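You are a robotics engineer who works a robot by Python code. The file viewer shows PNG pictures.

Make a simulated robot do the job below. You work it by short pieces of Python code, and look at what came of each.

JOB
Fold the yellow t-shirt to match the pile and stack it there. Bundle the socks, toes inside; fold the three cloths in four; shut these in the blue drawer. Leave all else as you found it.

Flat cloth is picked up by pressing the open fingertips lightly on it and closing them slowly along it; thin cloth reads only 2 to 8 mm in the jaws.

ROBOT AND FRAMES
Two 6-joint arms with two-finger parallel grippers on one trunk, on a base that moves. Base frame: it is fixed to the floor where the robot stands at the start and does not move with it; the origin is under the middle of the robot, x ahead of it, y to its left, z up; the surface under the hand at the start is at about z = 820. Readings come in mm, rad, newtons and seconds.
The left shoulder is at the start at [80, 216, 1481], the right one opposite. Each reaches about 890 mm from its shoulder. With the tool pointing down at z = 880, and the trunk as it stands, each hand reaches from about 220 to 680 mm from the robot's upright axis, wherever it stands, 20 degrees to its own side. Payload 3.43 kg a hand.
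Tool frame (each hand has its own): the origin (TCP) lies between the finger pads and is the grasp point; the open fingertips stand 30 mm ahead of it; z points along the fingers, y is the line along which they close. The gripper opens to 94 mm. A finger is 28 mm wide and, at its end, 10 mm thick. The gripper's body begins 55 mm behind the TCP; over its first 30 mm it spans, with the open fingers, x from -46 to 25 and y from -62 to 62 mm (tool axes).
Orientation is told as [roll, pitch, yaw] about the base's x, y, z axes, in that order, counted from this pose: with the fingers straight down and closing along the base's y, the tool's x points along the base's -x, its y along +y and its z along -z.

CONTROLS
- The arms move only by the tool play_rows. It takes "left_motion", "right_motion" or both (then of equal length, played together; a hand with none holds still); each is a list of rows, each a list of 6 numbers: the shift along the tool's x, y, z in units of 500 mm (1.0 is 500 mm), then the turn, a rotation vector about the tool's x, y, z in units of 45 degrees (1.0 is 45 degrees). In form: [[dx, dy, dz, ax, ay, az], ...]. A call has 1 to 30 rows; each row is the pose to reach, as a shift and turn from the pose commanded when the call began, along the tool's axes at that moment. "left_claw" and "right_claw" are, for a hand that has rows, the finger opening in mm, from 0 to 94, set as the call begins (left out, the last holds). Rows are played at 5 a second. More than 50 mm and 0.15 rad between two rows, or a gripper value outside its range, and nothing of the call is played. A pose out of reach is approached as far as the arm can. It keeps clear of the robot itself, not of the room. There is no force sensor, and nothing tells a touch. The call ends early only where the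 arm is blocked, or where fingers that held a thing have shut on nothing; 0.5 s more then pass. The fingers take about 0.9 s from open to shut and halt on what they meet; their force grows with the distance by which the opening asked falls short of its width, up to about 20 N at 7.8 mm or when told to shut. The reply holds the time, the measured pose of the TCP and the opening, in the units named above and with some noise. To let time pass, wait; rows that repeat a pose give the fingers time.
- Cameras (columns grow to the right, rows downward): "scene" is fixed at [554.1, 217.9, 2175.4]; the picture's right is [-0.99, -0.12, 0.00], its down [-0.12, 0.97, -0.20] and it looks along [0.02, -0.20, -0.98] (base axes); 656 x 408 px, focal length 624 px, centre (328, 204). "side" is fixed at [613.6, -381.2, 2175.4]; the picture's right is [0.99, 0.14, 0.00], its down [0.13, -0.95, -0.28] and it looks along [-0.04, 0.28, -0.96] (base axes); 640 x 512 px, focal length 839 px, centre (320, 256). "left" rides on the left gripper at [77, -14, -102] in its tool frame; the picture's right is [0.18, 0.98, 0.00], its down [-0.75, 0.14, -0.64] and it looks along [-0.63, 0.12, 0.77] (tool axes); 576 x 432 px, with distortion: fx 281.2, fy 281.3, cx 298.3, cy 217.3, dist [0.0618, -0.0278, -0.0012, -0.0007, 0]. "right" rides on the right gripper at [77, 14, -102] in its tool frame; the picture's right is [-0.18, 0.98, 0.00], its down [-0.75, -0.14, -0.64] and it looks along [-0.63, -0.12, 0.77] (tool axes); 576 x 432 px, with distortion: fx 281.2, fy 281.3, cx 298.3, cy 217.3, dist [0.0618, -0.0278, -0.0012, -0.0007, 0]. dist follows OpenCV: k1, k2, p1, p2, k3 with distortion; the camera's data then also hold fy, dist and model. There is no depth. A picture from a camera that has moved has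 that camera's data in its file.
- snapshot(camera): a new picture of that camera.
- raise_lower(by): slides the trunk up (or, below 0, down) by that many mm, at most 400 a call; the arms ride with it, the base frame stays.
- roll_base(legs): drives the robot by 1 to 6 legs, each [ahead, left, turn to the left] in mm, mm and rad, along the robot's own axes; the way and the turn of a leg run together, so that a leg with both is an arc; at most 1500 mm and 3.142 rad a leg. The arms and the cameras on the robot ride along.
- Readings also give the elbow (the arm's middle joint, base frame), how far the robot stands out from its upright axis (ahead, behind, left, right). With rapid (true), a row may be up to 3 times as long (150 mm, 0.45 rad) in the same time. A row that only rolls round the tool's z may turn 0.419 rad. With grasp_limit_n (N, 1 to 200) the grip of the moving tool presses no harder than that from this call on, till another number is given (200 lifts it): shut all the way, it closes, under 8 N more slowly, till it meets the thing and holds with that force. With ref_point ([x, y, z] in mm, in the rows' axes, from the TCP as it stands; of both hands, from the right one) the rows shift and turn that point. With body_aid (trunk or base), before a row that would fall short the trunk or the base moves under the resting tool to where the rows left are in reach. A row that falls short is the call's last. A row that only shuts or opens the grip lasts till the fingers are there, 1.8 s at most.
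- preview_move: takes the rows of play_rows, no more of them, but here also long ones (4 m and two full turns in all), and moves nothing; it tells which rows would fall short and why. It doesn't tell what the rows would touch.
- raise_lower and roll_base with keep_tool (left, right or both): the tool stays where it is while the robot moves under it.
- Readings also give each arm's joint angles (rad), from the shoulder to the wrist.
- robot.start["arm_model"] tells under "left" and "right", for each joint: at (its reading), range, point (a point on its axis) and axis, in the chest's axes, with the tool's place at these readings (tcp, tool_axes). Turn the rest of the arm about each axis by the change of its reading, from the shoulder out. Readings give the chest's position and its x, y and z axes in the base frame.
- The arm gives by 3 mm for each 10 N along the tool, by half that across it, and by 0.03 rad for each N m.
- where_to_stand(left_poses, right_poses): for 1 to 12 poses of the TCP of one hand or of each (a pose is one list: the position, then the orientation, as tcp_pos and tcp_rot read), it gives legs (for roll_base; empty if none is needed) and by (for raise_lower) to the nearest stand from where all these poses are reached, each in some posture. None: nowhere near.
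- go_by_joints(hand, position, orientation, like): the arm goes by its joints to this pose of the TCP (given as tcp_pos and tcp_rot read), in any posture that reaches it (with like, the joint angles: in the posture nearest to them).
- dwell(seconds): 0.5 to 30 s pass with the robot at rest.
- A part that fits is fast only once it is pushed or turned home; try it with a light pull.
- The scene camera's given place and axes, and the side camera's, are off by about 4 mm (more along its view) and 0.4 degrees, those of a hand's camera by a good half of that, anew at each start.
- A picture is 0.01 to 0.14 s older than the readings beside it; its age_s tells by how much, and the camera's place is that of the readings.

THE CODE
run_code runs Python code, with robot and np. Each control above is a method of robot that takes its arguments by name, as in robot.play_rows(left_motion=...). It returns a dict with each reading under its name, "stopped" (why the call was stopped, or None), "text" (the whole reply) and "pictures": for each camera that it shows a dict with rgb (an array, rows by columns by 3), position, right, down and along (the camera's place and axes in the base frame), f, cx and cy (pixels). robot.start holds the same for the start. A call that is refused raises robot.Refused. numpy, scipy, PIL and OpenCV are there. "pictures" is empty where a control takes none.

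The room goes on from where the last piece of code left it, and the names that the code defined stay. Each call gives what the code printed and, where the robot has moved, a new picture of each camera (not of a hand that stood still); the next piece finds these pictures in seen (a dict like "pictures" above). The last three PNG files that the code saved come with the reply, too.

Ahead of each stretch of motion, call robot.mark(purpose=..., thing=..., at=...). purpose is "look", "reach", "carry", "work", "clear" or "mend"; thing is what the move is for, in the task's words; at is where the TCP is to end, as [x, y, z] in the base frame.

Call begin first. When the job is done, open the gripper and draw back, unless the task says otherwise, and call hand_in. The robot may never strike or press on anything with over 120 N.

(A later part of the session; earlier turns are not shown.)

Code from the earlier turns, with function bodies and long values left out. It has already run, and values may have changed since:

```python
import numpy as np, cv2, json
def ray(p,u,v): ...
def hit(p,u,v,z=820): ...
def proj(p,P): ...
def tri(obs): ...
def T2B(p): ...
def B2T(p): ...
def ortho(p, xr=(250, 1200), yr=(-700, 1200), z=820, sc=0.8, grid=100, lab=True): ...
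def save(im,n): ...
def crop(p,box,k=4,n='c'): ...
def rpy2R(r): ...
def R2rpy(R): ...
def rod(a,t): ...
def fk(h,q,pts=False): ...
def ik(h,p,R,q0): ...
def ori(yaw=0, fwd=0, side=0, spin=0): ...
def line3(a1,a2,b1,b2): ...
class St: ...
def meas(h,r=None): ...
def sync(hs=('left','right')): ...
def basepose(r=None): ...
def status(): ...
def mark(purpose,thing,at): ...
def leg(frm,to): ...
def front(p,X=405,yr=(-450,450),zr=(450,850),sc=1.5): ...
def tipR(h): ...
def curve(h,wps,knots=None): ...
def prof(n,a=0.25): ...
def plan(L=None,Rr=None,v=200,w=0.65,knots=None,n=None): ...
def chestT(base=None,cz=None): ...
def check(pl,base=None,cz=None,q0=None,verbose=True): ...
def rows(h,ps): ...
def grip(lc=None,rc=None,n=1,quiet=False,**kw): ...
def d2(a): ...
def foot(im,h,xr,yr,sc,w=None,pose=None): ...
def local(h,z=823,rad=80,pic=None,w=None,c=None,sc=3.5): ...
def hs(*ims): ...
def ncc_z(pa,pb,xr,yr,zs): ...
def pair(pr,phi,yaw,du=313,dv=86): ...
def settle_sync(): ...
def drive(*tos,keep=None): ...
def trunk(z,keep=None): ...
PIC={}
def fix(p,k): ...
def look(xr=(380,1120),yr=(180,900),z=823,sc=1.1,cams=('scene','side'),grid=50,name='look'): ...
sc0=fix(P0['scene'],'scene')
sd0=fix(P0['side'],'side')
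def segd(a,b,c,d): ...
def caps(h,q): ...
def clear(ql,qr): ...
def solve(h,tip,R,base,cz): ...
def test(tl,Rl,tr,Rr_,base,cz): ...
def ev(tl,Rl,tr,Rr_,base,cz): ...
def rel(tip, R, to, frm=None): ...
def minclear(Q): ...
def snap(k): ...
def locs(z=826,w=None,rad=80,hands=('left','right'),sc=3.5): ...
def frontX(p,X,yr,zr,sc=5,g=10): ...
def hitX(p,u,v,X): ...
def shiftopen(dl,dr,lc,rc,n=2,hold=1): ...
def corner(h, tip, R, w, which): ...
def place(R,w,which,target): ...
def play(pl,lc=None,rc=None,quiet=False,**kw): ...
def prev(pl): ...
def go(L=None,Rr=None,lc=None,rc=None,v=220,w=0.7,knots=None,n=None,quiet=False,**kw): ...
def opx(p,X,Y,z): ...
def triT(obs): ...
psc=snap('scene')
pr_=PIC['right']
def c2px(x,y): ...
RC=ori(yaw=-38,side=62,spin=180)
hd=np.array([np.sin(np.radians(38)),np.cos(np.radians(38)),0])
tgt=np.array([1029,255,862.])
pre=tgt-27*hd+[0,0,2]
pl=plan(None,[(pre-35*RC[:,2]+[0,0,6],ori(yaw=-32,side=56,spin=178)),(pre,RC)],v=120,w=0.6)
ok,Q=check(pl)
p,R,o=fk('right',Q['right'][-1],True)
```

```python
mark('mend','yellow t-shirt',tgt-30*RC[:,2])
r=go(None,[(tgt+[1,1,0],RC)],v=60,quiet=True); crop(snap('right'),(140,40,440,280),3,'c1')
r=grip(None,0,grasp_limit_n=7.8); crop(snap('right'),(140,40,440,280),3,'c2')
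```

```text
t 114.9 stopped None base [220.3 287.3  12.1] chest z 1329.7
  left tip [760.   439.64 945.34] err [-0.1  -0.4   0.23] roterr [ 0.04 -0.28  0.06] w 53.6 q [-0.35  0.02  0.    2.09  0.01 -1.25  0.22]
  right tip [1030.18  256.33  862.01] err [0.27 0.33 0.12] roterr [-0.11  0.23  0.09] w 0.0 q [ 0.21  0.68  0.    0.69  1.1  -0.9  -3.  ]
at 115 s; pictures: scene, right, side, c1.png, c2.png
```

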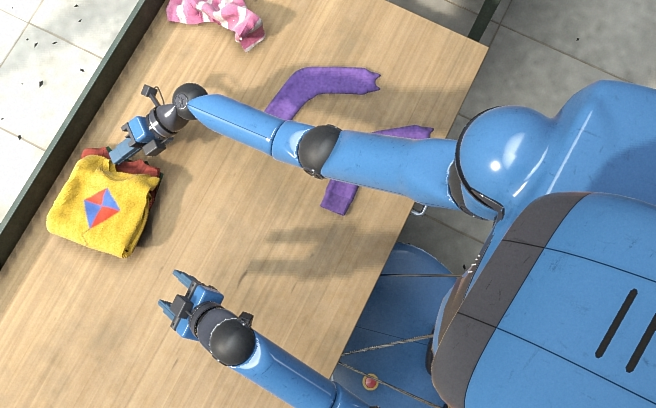

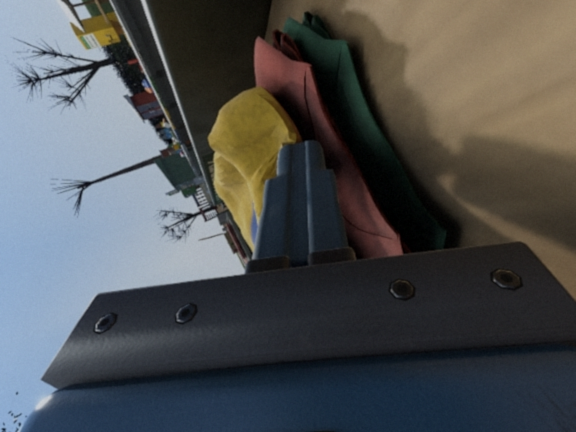

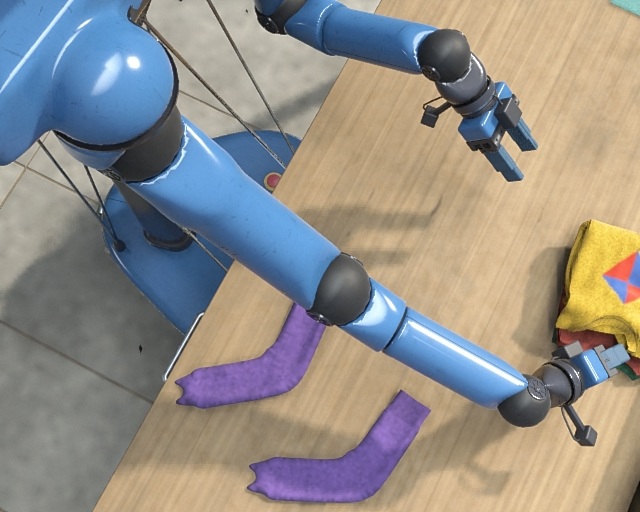

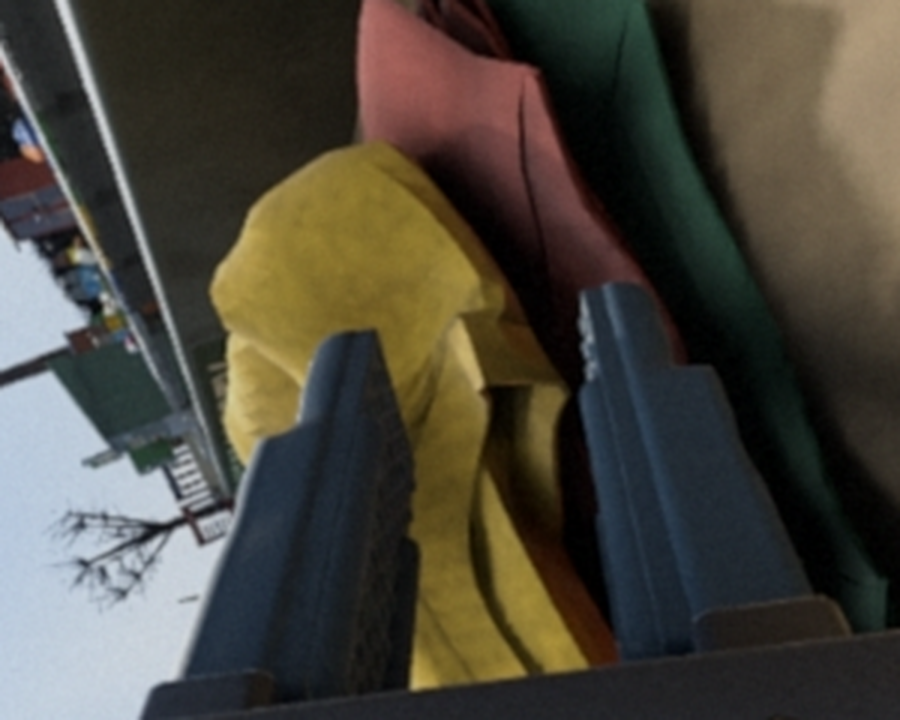

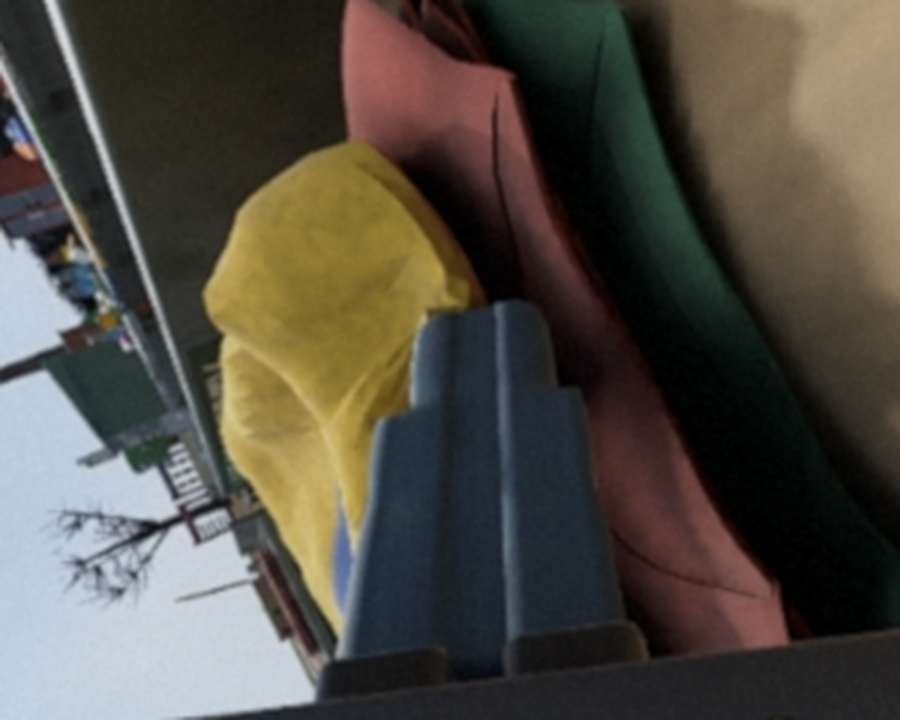

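```python
look(xr=(850,1150),yr=(180,480),sc=2.5,z=850)
save(hs(ortho(sc0,(850,1150),(180,480),850,2.5,50),ortho(sd0,(850,1150),(180,480),850,2.5,50)),'c1')
save(frontX(snap('left'),915,(190,470),(810,910),sc=5.2),'c2')
```

```text
at 115 s; pictures: look.png, c1.png, c2.png
```

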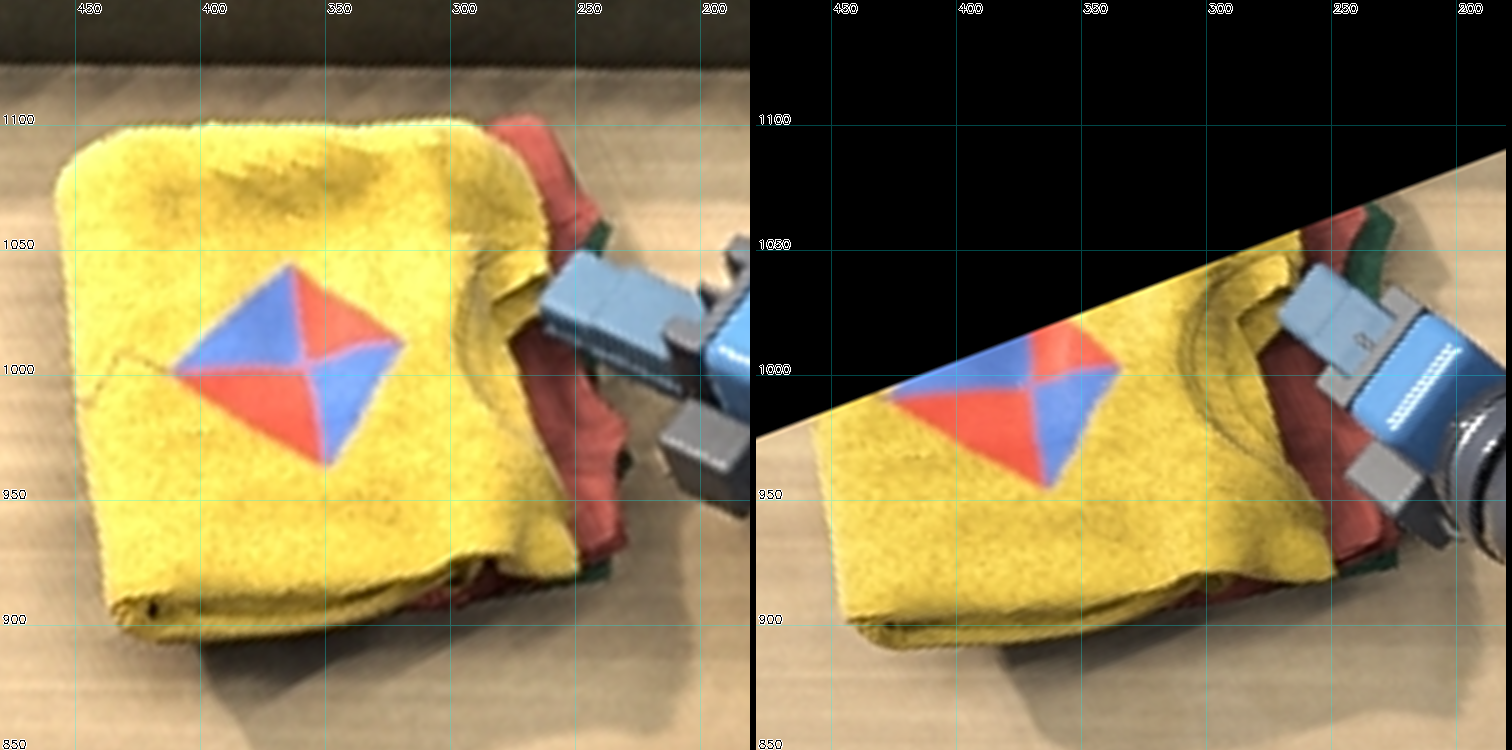

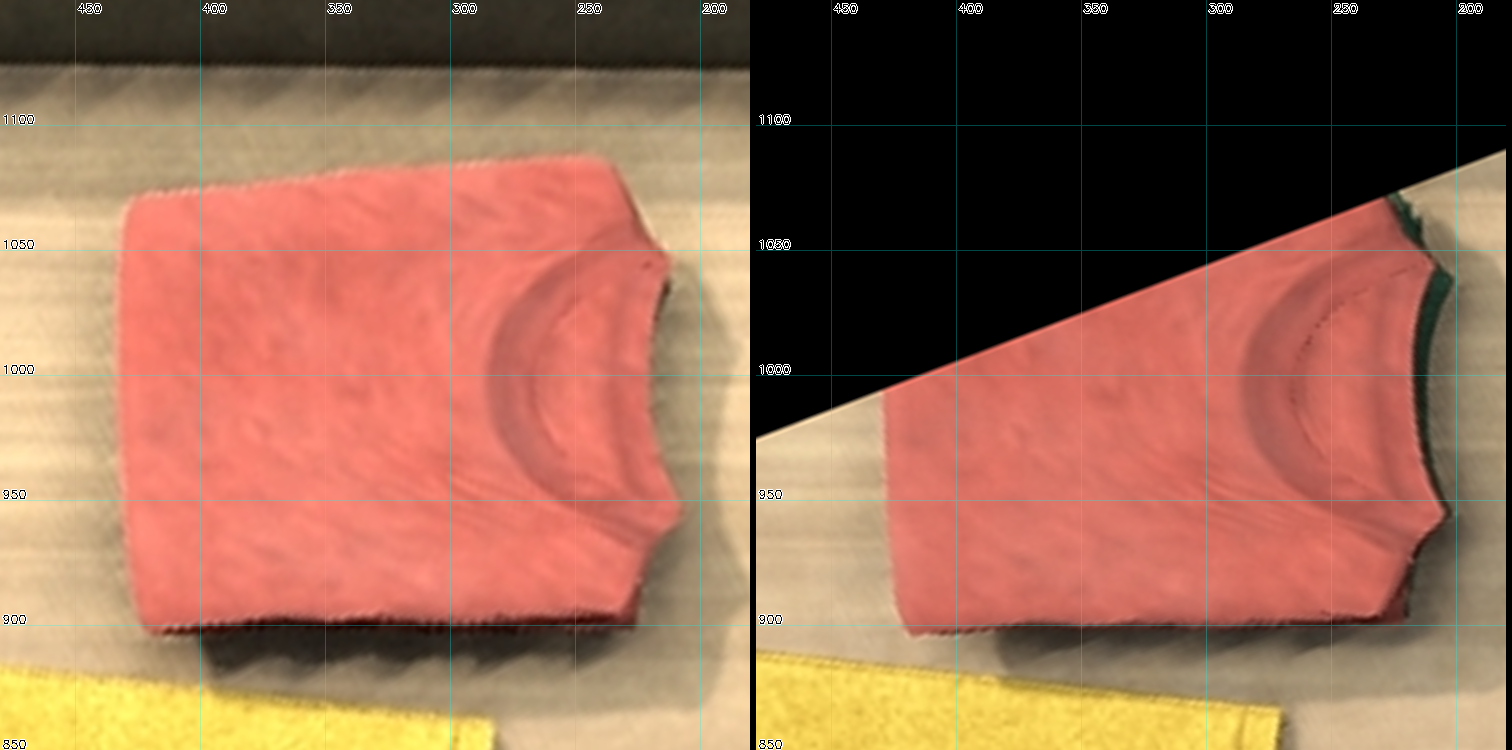

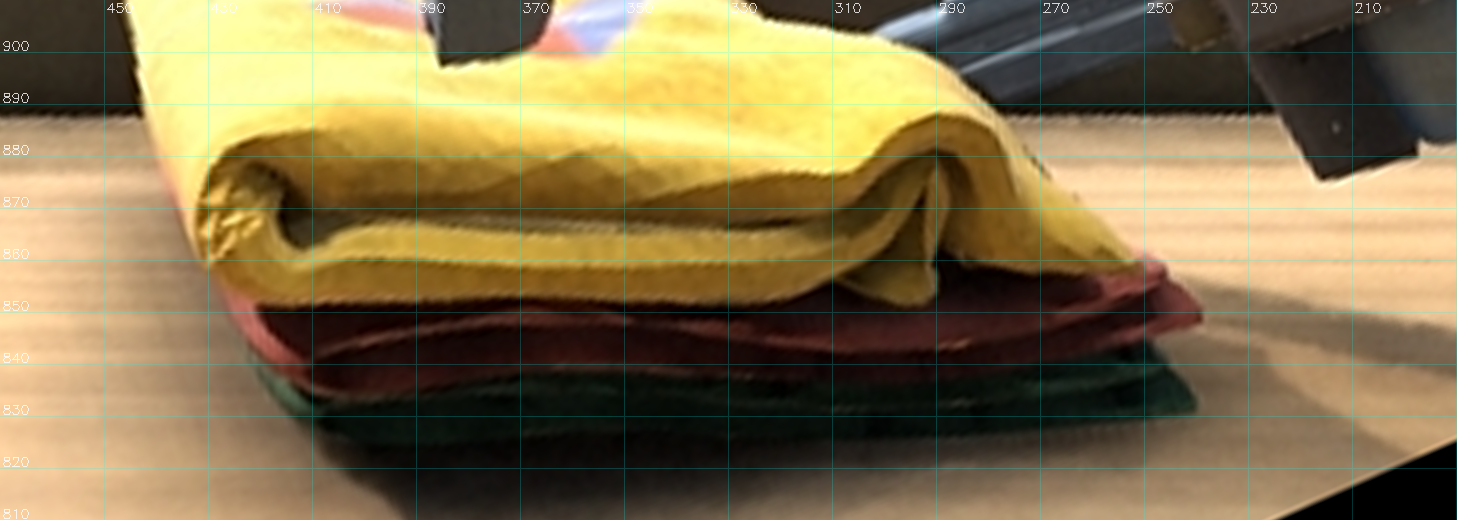

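```python
mark('mend','pile',pre-30*RC[:,2])
r=grip(None,32,grasp_limit_n=200,quiet=True)
r=go(None,[(pre+[0,0,-2],RC)],v=50)
look(xr=(850,1150),yr=(180,480),sc=2.5,z=850)
```

```text
t 117.4 stopped None base [220.3 287.3  12.1] chest z 1329.8
  left tip [759.78 439.61 945.45] err [-0.32 -0.37  0.33] roterr [-0.04 -0.3  -0.02] w 53.6 q [-0.35  0.02  0.    2.09  0.01 -1.25  0.22]
  right tip [1013.34  234.5   863.51] err [0.95 0.79 1.52] roterr [ 0.07  0.09 -0.09] w 31.2 q [ 0.25  0.6   0.    0.84  1.06 -0.96 -2.95]
at 118 s; pictures: scene, right, side, look.png
```

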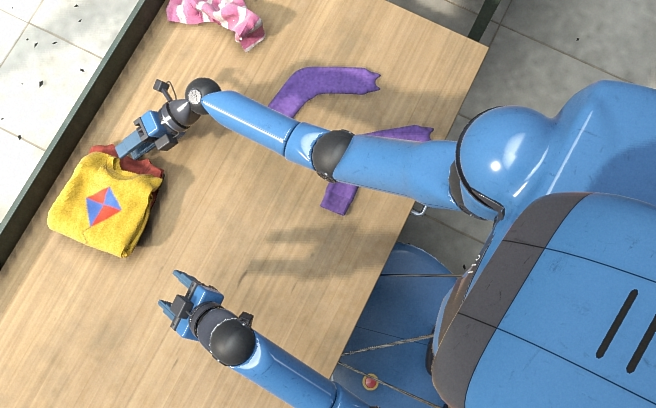

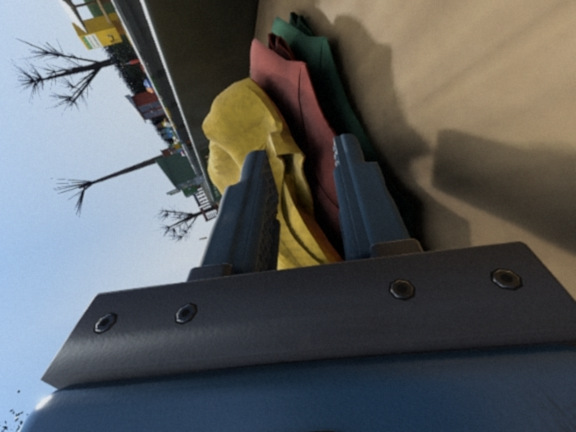

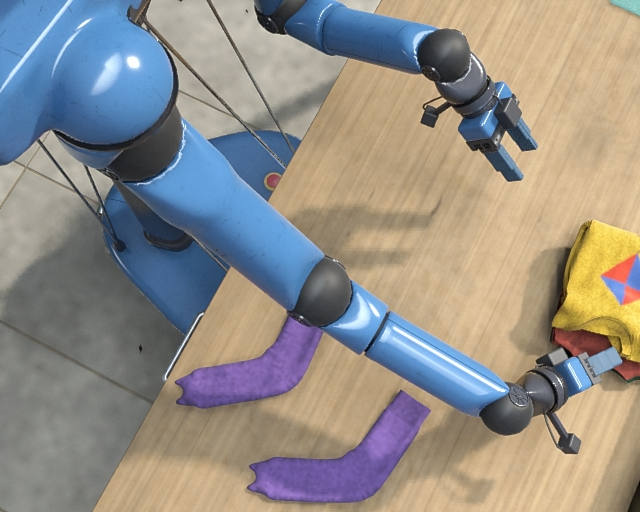

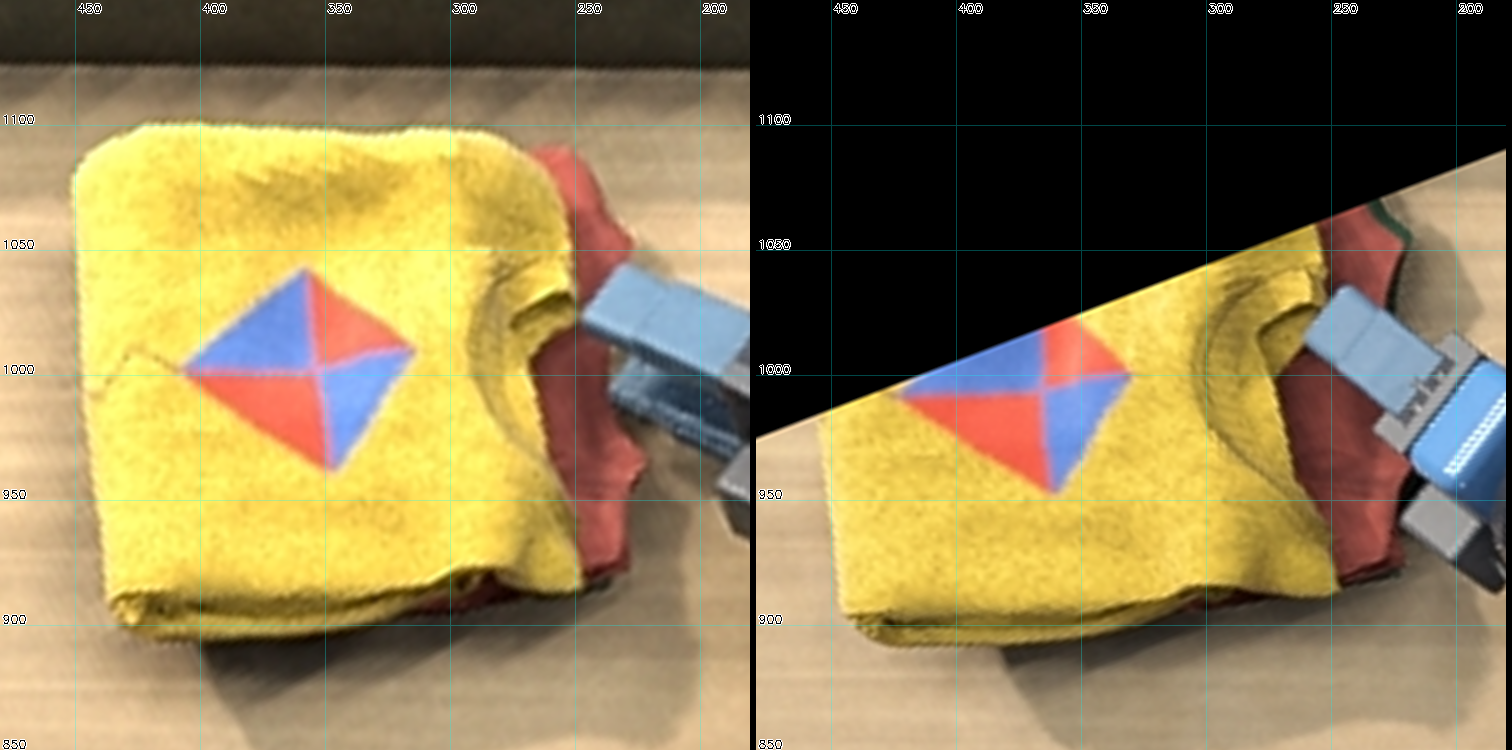

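```python
RC2=ori(fwd=14,side=28,spin=90,yaw=3); tg=np.array([1027,259,861.])
for sg in (1,-1):
    print([np.round(tg+RC2@np.array([a,sg*22,0]),0) for a in (-14,14)])
pl=plan(None,[([1003,222,895],ori(yaw=-30,side=54,spin=165)),(tg+[0,0,45],RC2)],v=120,w=0.72,knots=[0,1,4]); ok,Q=check(pl)
if prev(pl):
    mark('mend','yellow t-shirt',tg-30*RC2[:,2]); r=play(pl,rc=44); look(xr=(850,1150),yr=(180,480),sc=2.5,z=858); locs(z=858,hands=('right',),sc=5)
```

```text
[array([1005.,  273.,  863.]), array([1006.,  248.,  850.])]
[array([1048.,  270.,  872.]), array([1049.,  245.,  859.])]
right n 10 maxerr 0.0 bad [] 
   qmin [ 0.12  0.59  0.    0.58  0.48 -1.33 -2.85] qmax [ 0.27  0.96  0.    1.01  1.01 -1.02 -1.55] maxstep 0.20
t 119.9 stopped None base [220.3 287.3  12. ] chest z 1329.7
  left tip [760.06 439.77 945.24] err [-0.04 -0.27  0.13] roterr [ 0.04 -0.28  0.06] w 53.6 q [-0.35  0.02  0.    2.09  0.01 -1.25  0.22]
  right tip [1027.36  259.9   905.75] err [ 0.29  1.03 -0.2 ] roterr [-0.21  0.01 -0.29] w 44.4 q [ 0.12  0.98  0.    0.55  0.48 -1.27 -1.55]
at 120 s; pictures: scene, right, side, look.png, loc.png
```

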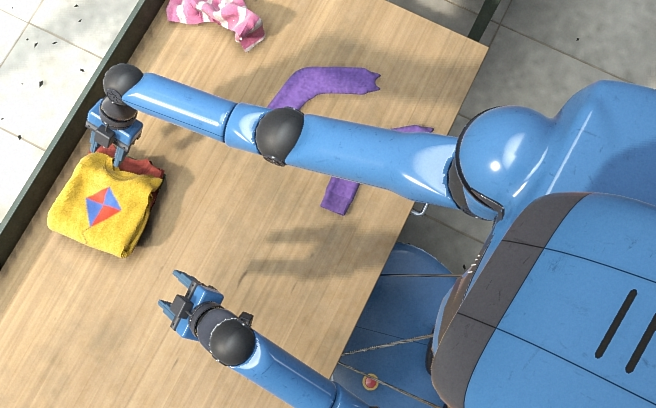

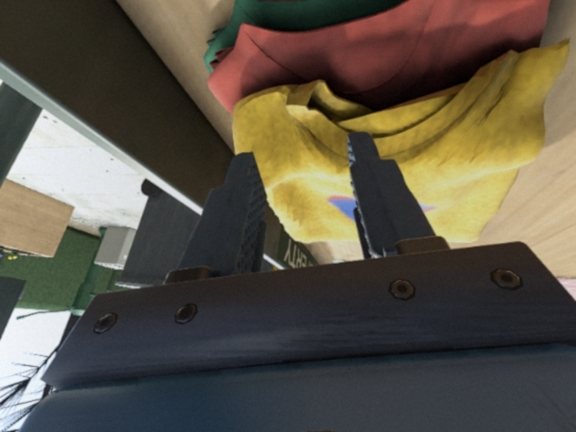

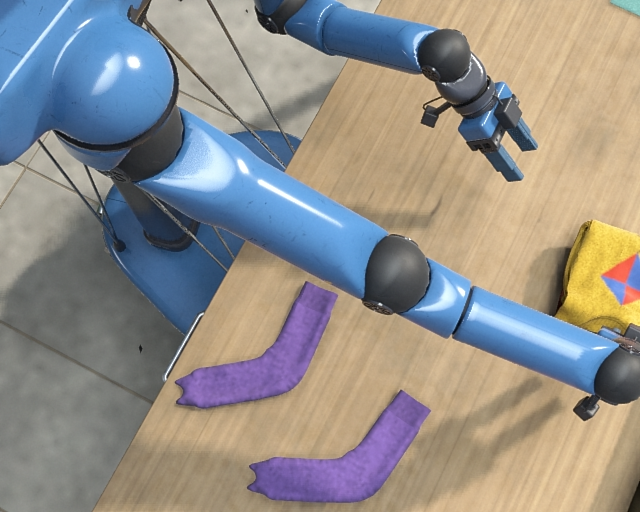

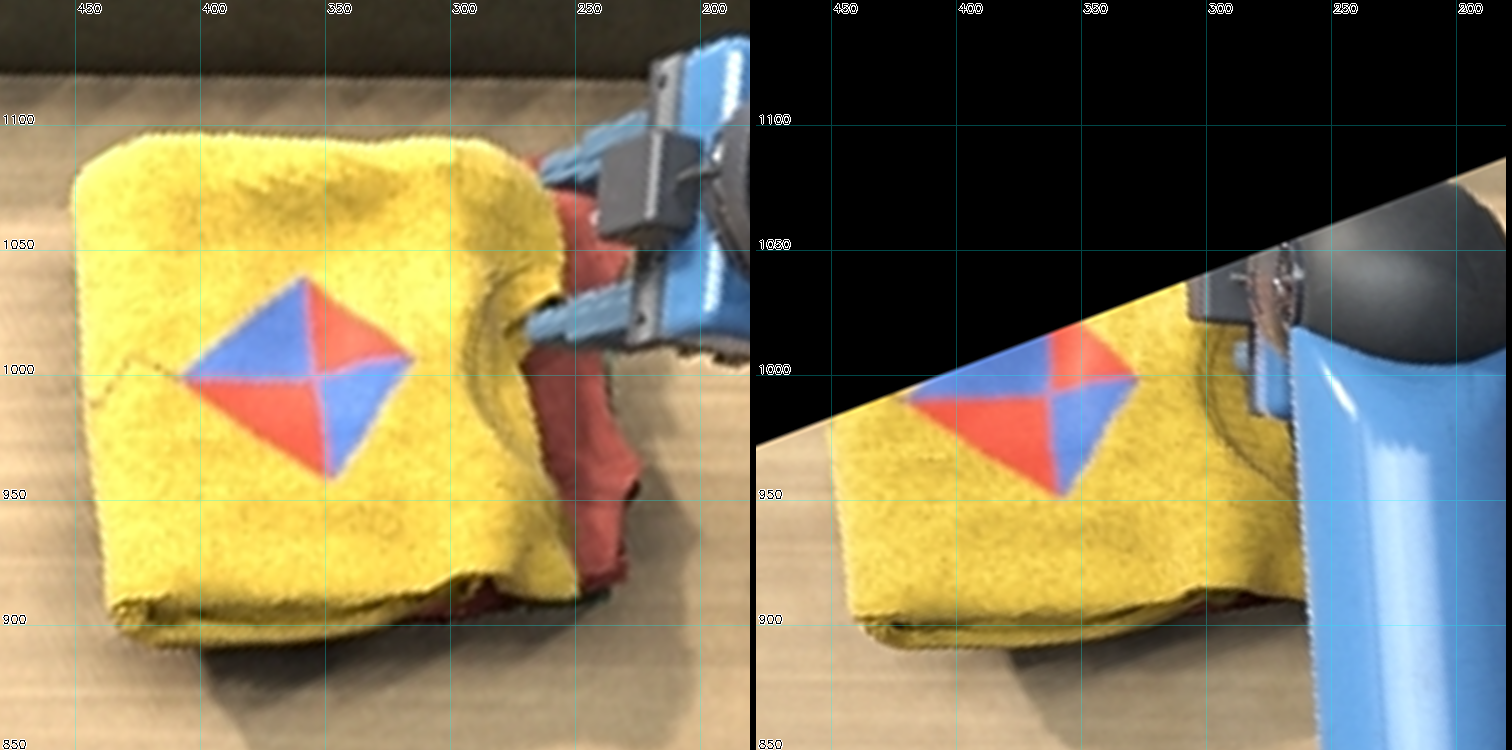

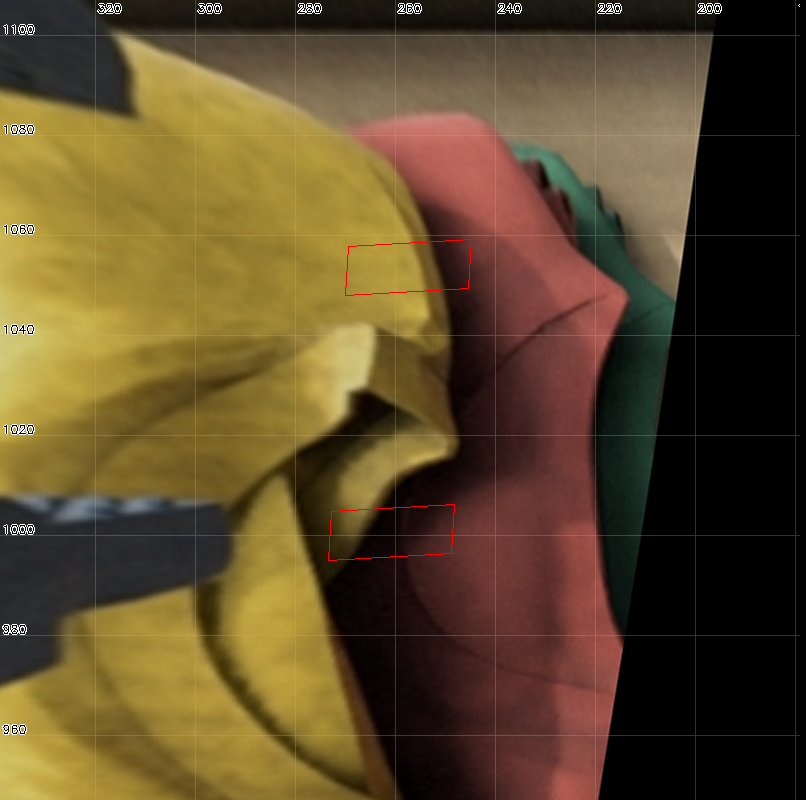

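```python
r=trunk(1329.8-44); sync()
r=go(None,[(tg+[2,3,0],RC2)],n=1,quiet=True)
r=grip(None,0,grasp_limit_n=7.8); look(xr=(850,1150),yr=(180,480),sc=2.5,z=858)
```

```text
t 121.1 stopped None base [220.4 287.2  12.1] chest z 1285.8
  left tip [759.66 439.1  901.84] err [-0.08 -0.03  0.05] roterr [ 0.   -0.01  0.  ] w 53.6 q [-0.35  0.02  0.    2.09  0.01 -1.26  0.22]
  right tip [1027.23  259.62  863.57] err [-0.07 -0.03  0.07] roterr [ 0.   -0.01  0.  ] w 44.4 q [ 0.12  0.97  0.    0.56  0.48 -1.27 -1.55]
t 127.2 stopped None base [220.4 287.2  12.1] chest z 1285.8
  left tip [759.88 439.07 901.14] err [ 0.22 -0.03 -0.7 ] roterr [0. 0. 0.] w 53.6 q [-0.35  0.02  0.    2.09  0.01 -1.25  0.22]
  right tip [1028.86  262.04  859.43] err [ 0.13  0.05 -1.5 ] roterr [-0.12  0.37  0.41] w 0.0 q [ 0.12  1.02  0.    0.45  0.49 -1.23 -1.58]
at 127 s; pictures: scene, right, left, side, look.png
```

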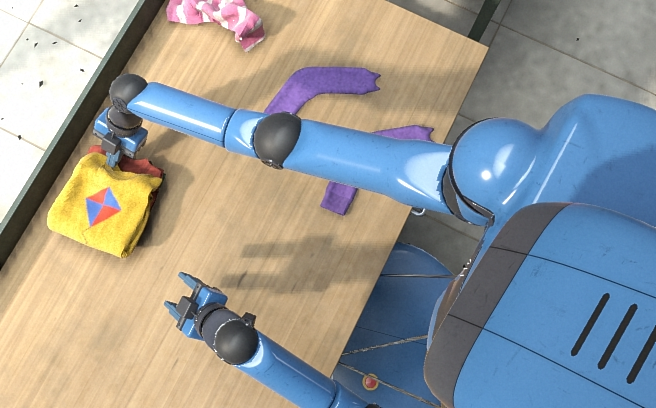

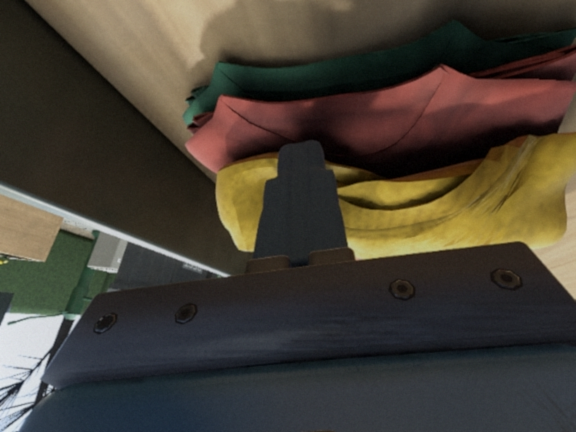

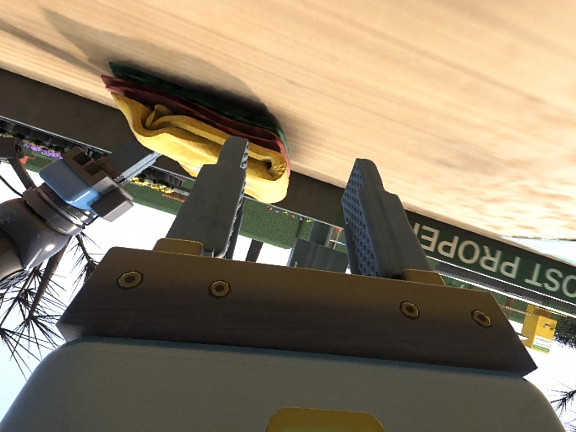

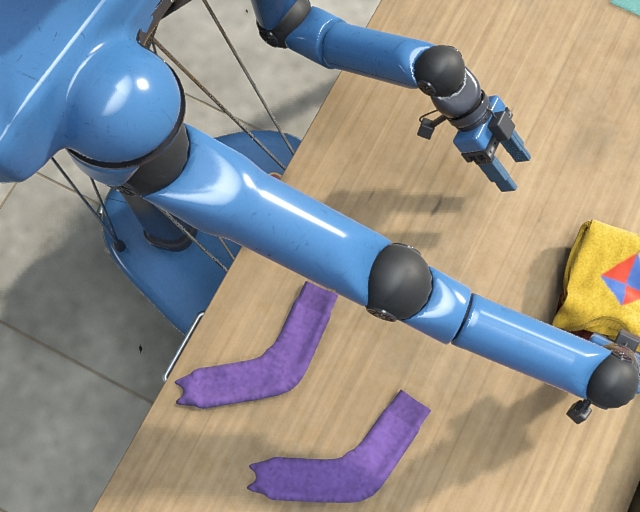

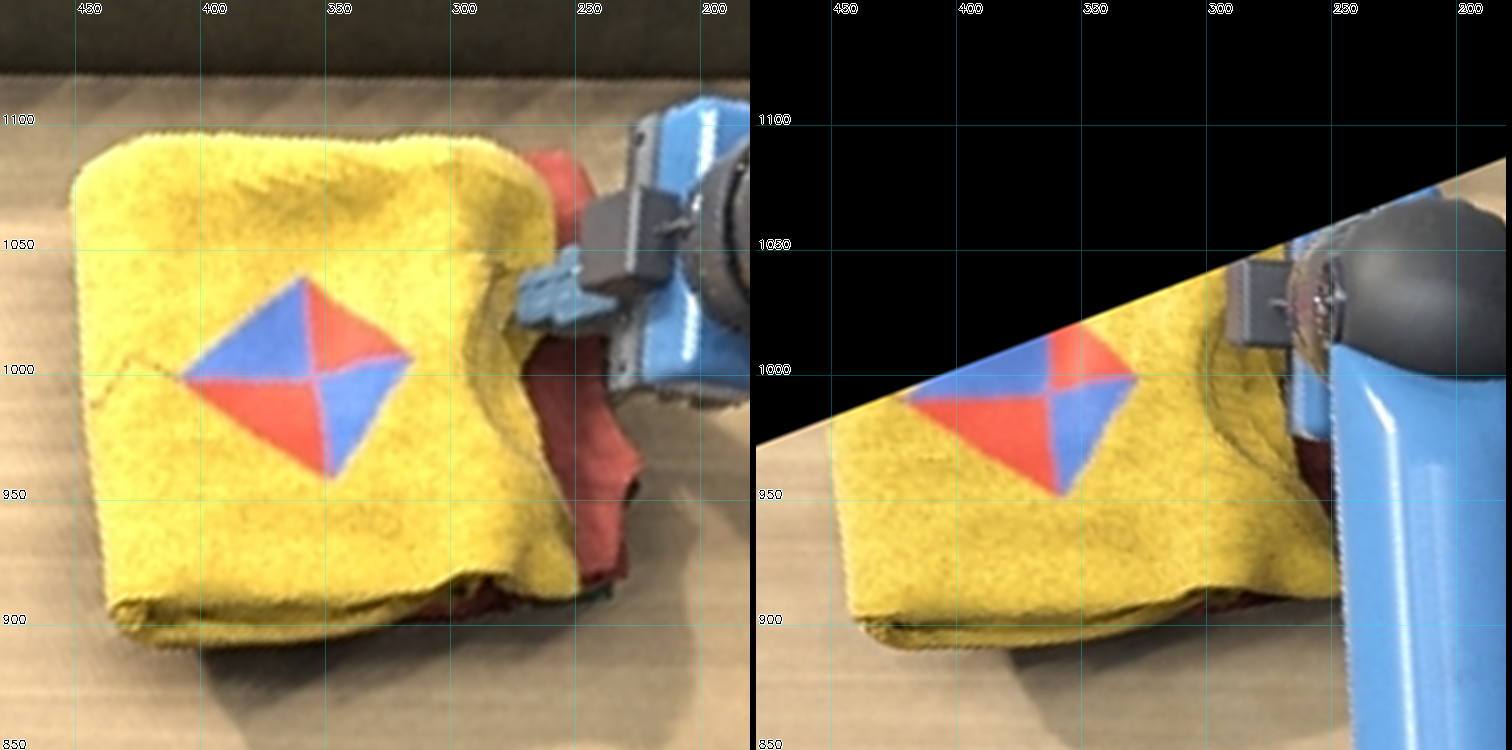

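```python
sync()
RC=ori(yaw=-38,side=62,spin=0); tgt=np.array([1039,268,861.]); pre=tgt-36*hd+[0,0,3]
RP=ori(fwd=42,yaw=-4)
Lw=[([860,410,925],ori(fwd=46,side=-5)),([965,382,922],RP),([990,378,905],RP)]
Rw=[([1018,245,890],ori(fwd=10,side=34,spin=72,yaw=-6)),([1000,222,892],ori(fwd=3,side=52,spin=25,yaw=-28)),(pre+[-3,-4,8],RC)]
pl=plan(Lw,Rw,v=180,w=0.72,knots=[0,0.8,2.3,3.1]); ok,Q=check(pl); print(minclear(Q))
if prev(pl):
    mark('mend','yellow t-shirt',pre-30*RC[:,2]); r=play(pl,lc=66,rc=34,grasp_limit_n=200)
    r=go([([992,378,866],RP)],[(pre,RC)],v=60)
    look(xr=(850,1150),yr=(180,480),sc=2.5,z=858)
```

```text
left n 21 maxerr 0.0 bad [] 
   qmin [-0.43  0.04  0.    1.03 -0.11 -1.31  0.15] qmax [-0.36  0.75  0.    2.08 -0.   -1.06  0.23] maxstep 0.07
right n 21 maxerr 0.0 bad [] 
   qmin [ 0.12  0.56  0.    0.52  0.49 -1.42 -1.54] qmax [ 0.27  0.99  0.    1.14  0.96 -1.06  0.39] maxstep 0.13
(20, (np.float64(92.29078243298818), 'body', 'cam'))
t 131.9 stopped None base [220.4 287.2  12. ] chest z 1285.8
  left tip [989.95 378.06 904.26] err [ 0.    0.12 -0.69] roterr [ 0.01  0.12 -0.19] w 65.6 q [-0.42  0.76  0.    1.02 -0.11 -1.06  0.15]
  right tip [1013.99  235.07  872.5 ] err [ 0.06 -0.61  0.32] roterr [ 0.45 -0.06 -0.23] w 34.0 q [ 0.25  0.56  0.    1.06  0.97 -1.06  0.38]
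t 133.2 stopped None base [220.4 287.2  12. ] chest z 1285.9
  left tip [991.71 377.73 867.05] err [-0.32 -0.14  1.01] roterr [-0.09 -0.11 -0.27] w 65.6 q [-0.42  0.77  0.    0.89 -0.11 -0.93  0.17]
  right tip [1016.26  239.47  864.6 ] err [-0.67 -0.21  0.42] roterr [ 0.45 -0.06 -0.23] w 33.6 q [ 0.24  0.58  0.    1.02  0.98 -1.03  0.36]
at 134 s; pictures: scene, right, left, side, look.png
```

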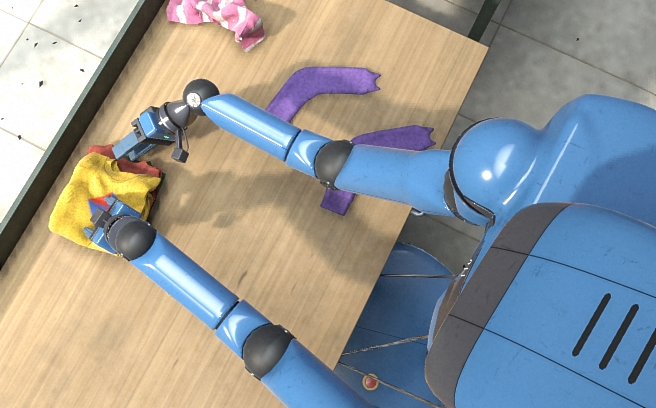

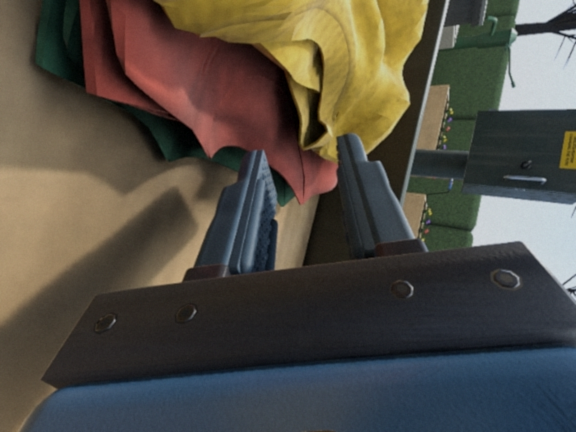

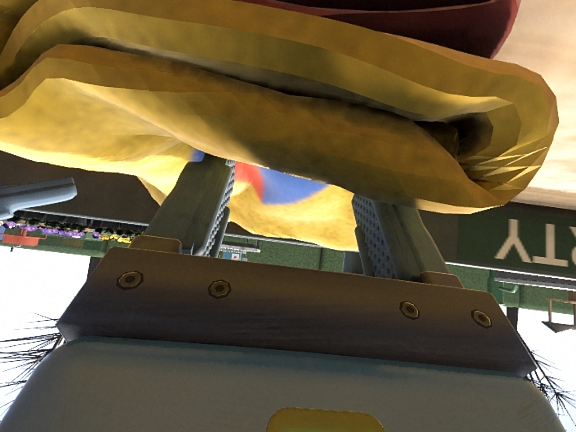

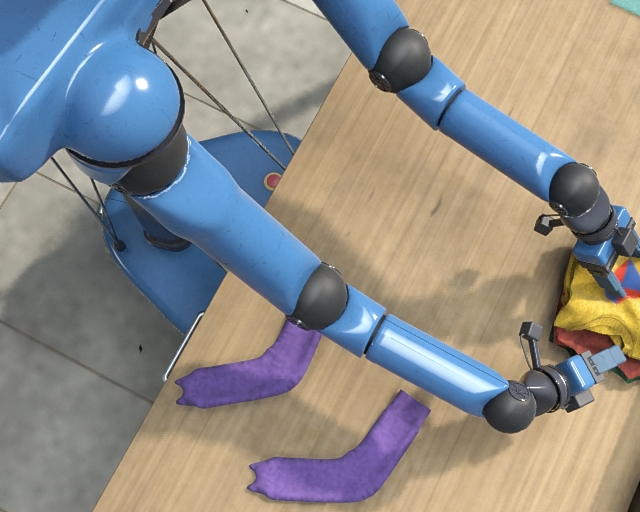

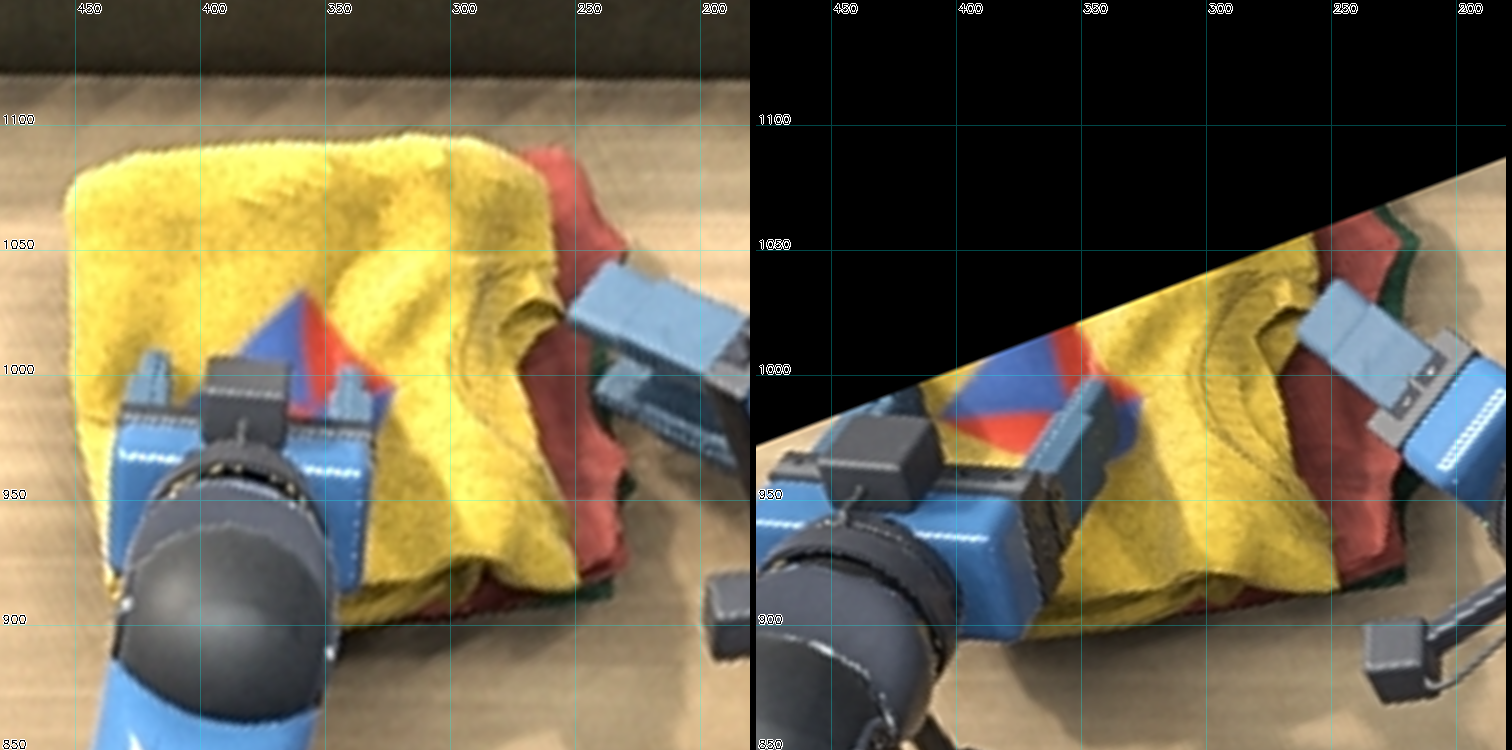

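```python
pr_=snap('right'); psc=snap('scene'); psd=snap('side')
crop(pr_,(180,40,420,220),5,'c2')
print('back tip',triT([(psc,*opx(psc,1022,255,858)),(pr_,303,149)]))
print('red far tip',triT([(psc,*opx(psc,1051,229,858)),(pr_,302,205)]), triT([(psd,*opx(psd,1053,222,858)),(pr_,302,205)]))
print('red near tip',triT([(psc,*opx(psc,962,229,858)),(pr_,209,157)]))
print('yellow near corner',triT([(psc,*opx(psc,916,249,858)),(psd,*opx(psd,913,247,858))]))
t,R=tipR('right')
for sg in (1,-1): print([np.round(t+R@np.array([a,sg*b,0]),0) for a in (-14,14) for b in (17,27)])
```

```text
back tip (array([1020.56,  255.26,  861.18]), array([0.1, 0.1]))
red far tip (array([1053.33,  228.86,  852.3 ]), array([0.5, 0.5])) (array([1055.13,  227.  ,  850.47]), array([2.7, 2.7]))
red near tip (array([964.6 , 227.63, 853.19]), array([1.1, 1.1]))
yellow near corner (array([914.74, 248.26, 856.68]), array([1.7, 1.7]))
[array([1033.,  237.,  879.]), array([1036.,  241.,  888.]), array([1011.,  255.,  879.]), array([1014.,  258.,  888.])]
[array([1023.,  225.,  849.]), array([1020.,  221.,  840.]), array([1001.,  242.,  849.]), array([998., 238., 840.])]
at 134 s; pictures: c2.png
```

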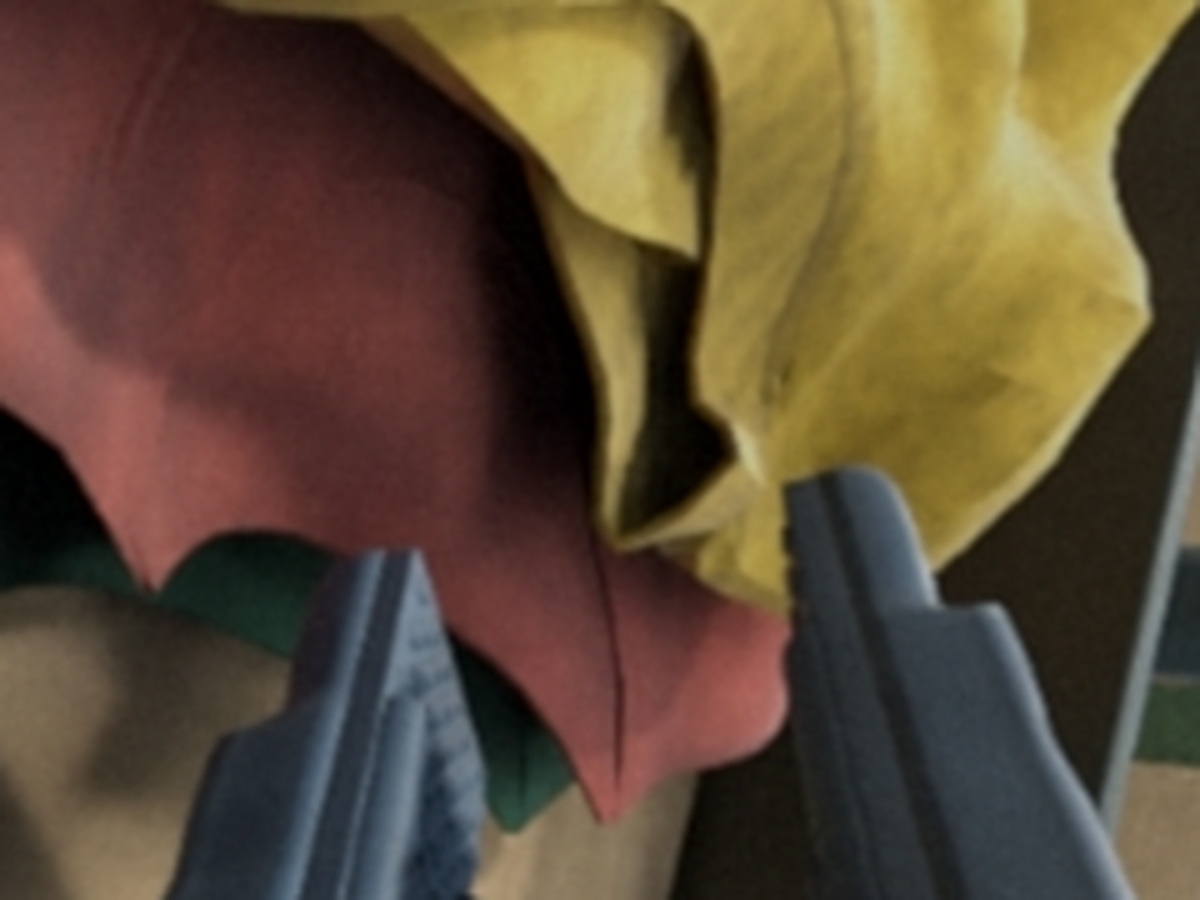

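```python
up=np.array([0.47*hd[0],0.47*hd[1],0.883])
low0=np.array([1010,234,856.]); low1=np.array([1031,268,854.5])
mark('mend','yellow t-shirt',low1+21*up-30*RC[:,2])
r=go(None,[(low0+21*up,RC),(low1+21*up,RC)],rc=42,v=50)
crop(snap('right'),(180,40,420,220),4,'c2'); look(xr=(850,1150),yr=(180,480),sc=2.5,z=858)
```

```text
t 136.0 stopped None base [220.4 287.2  12. ] chest z 1285.8
  left tip [991.36 377.77 866.  ] err [-0.64 -0.14  0.01] roterr [-0.08  0.01 -0.15] w 65.6 q [-0.42  0.76  0.    0.89 -0.11 -0.93  0.17]
  right tip [1037.15  275.06  874.05] err [-0.01 -0.74  0.87] roterr [ 0.29 -0.08 -0.17] w 41.6 q [ 0.18  0.66  0.    0.91  0.97 -0.96  0.37]
at 136 s; pictures: scene, right, side, c2.png, look.png
```

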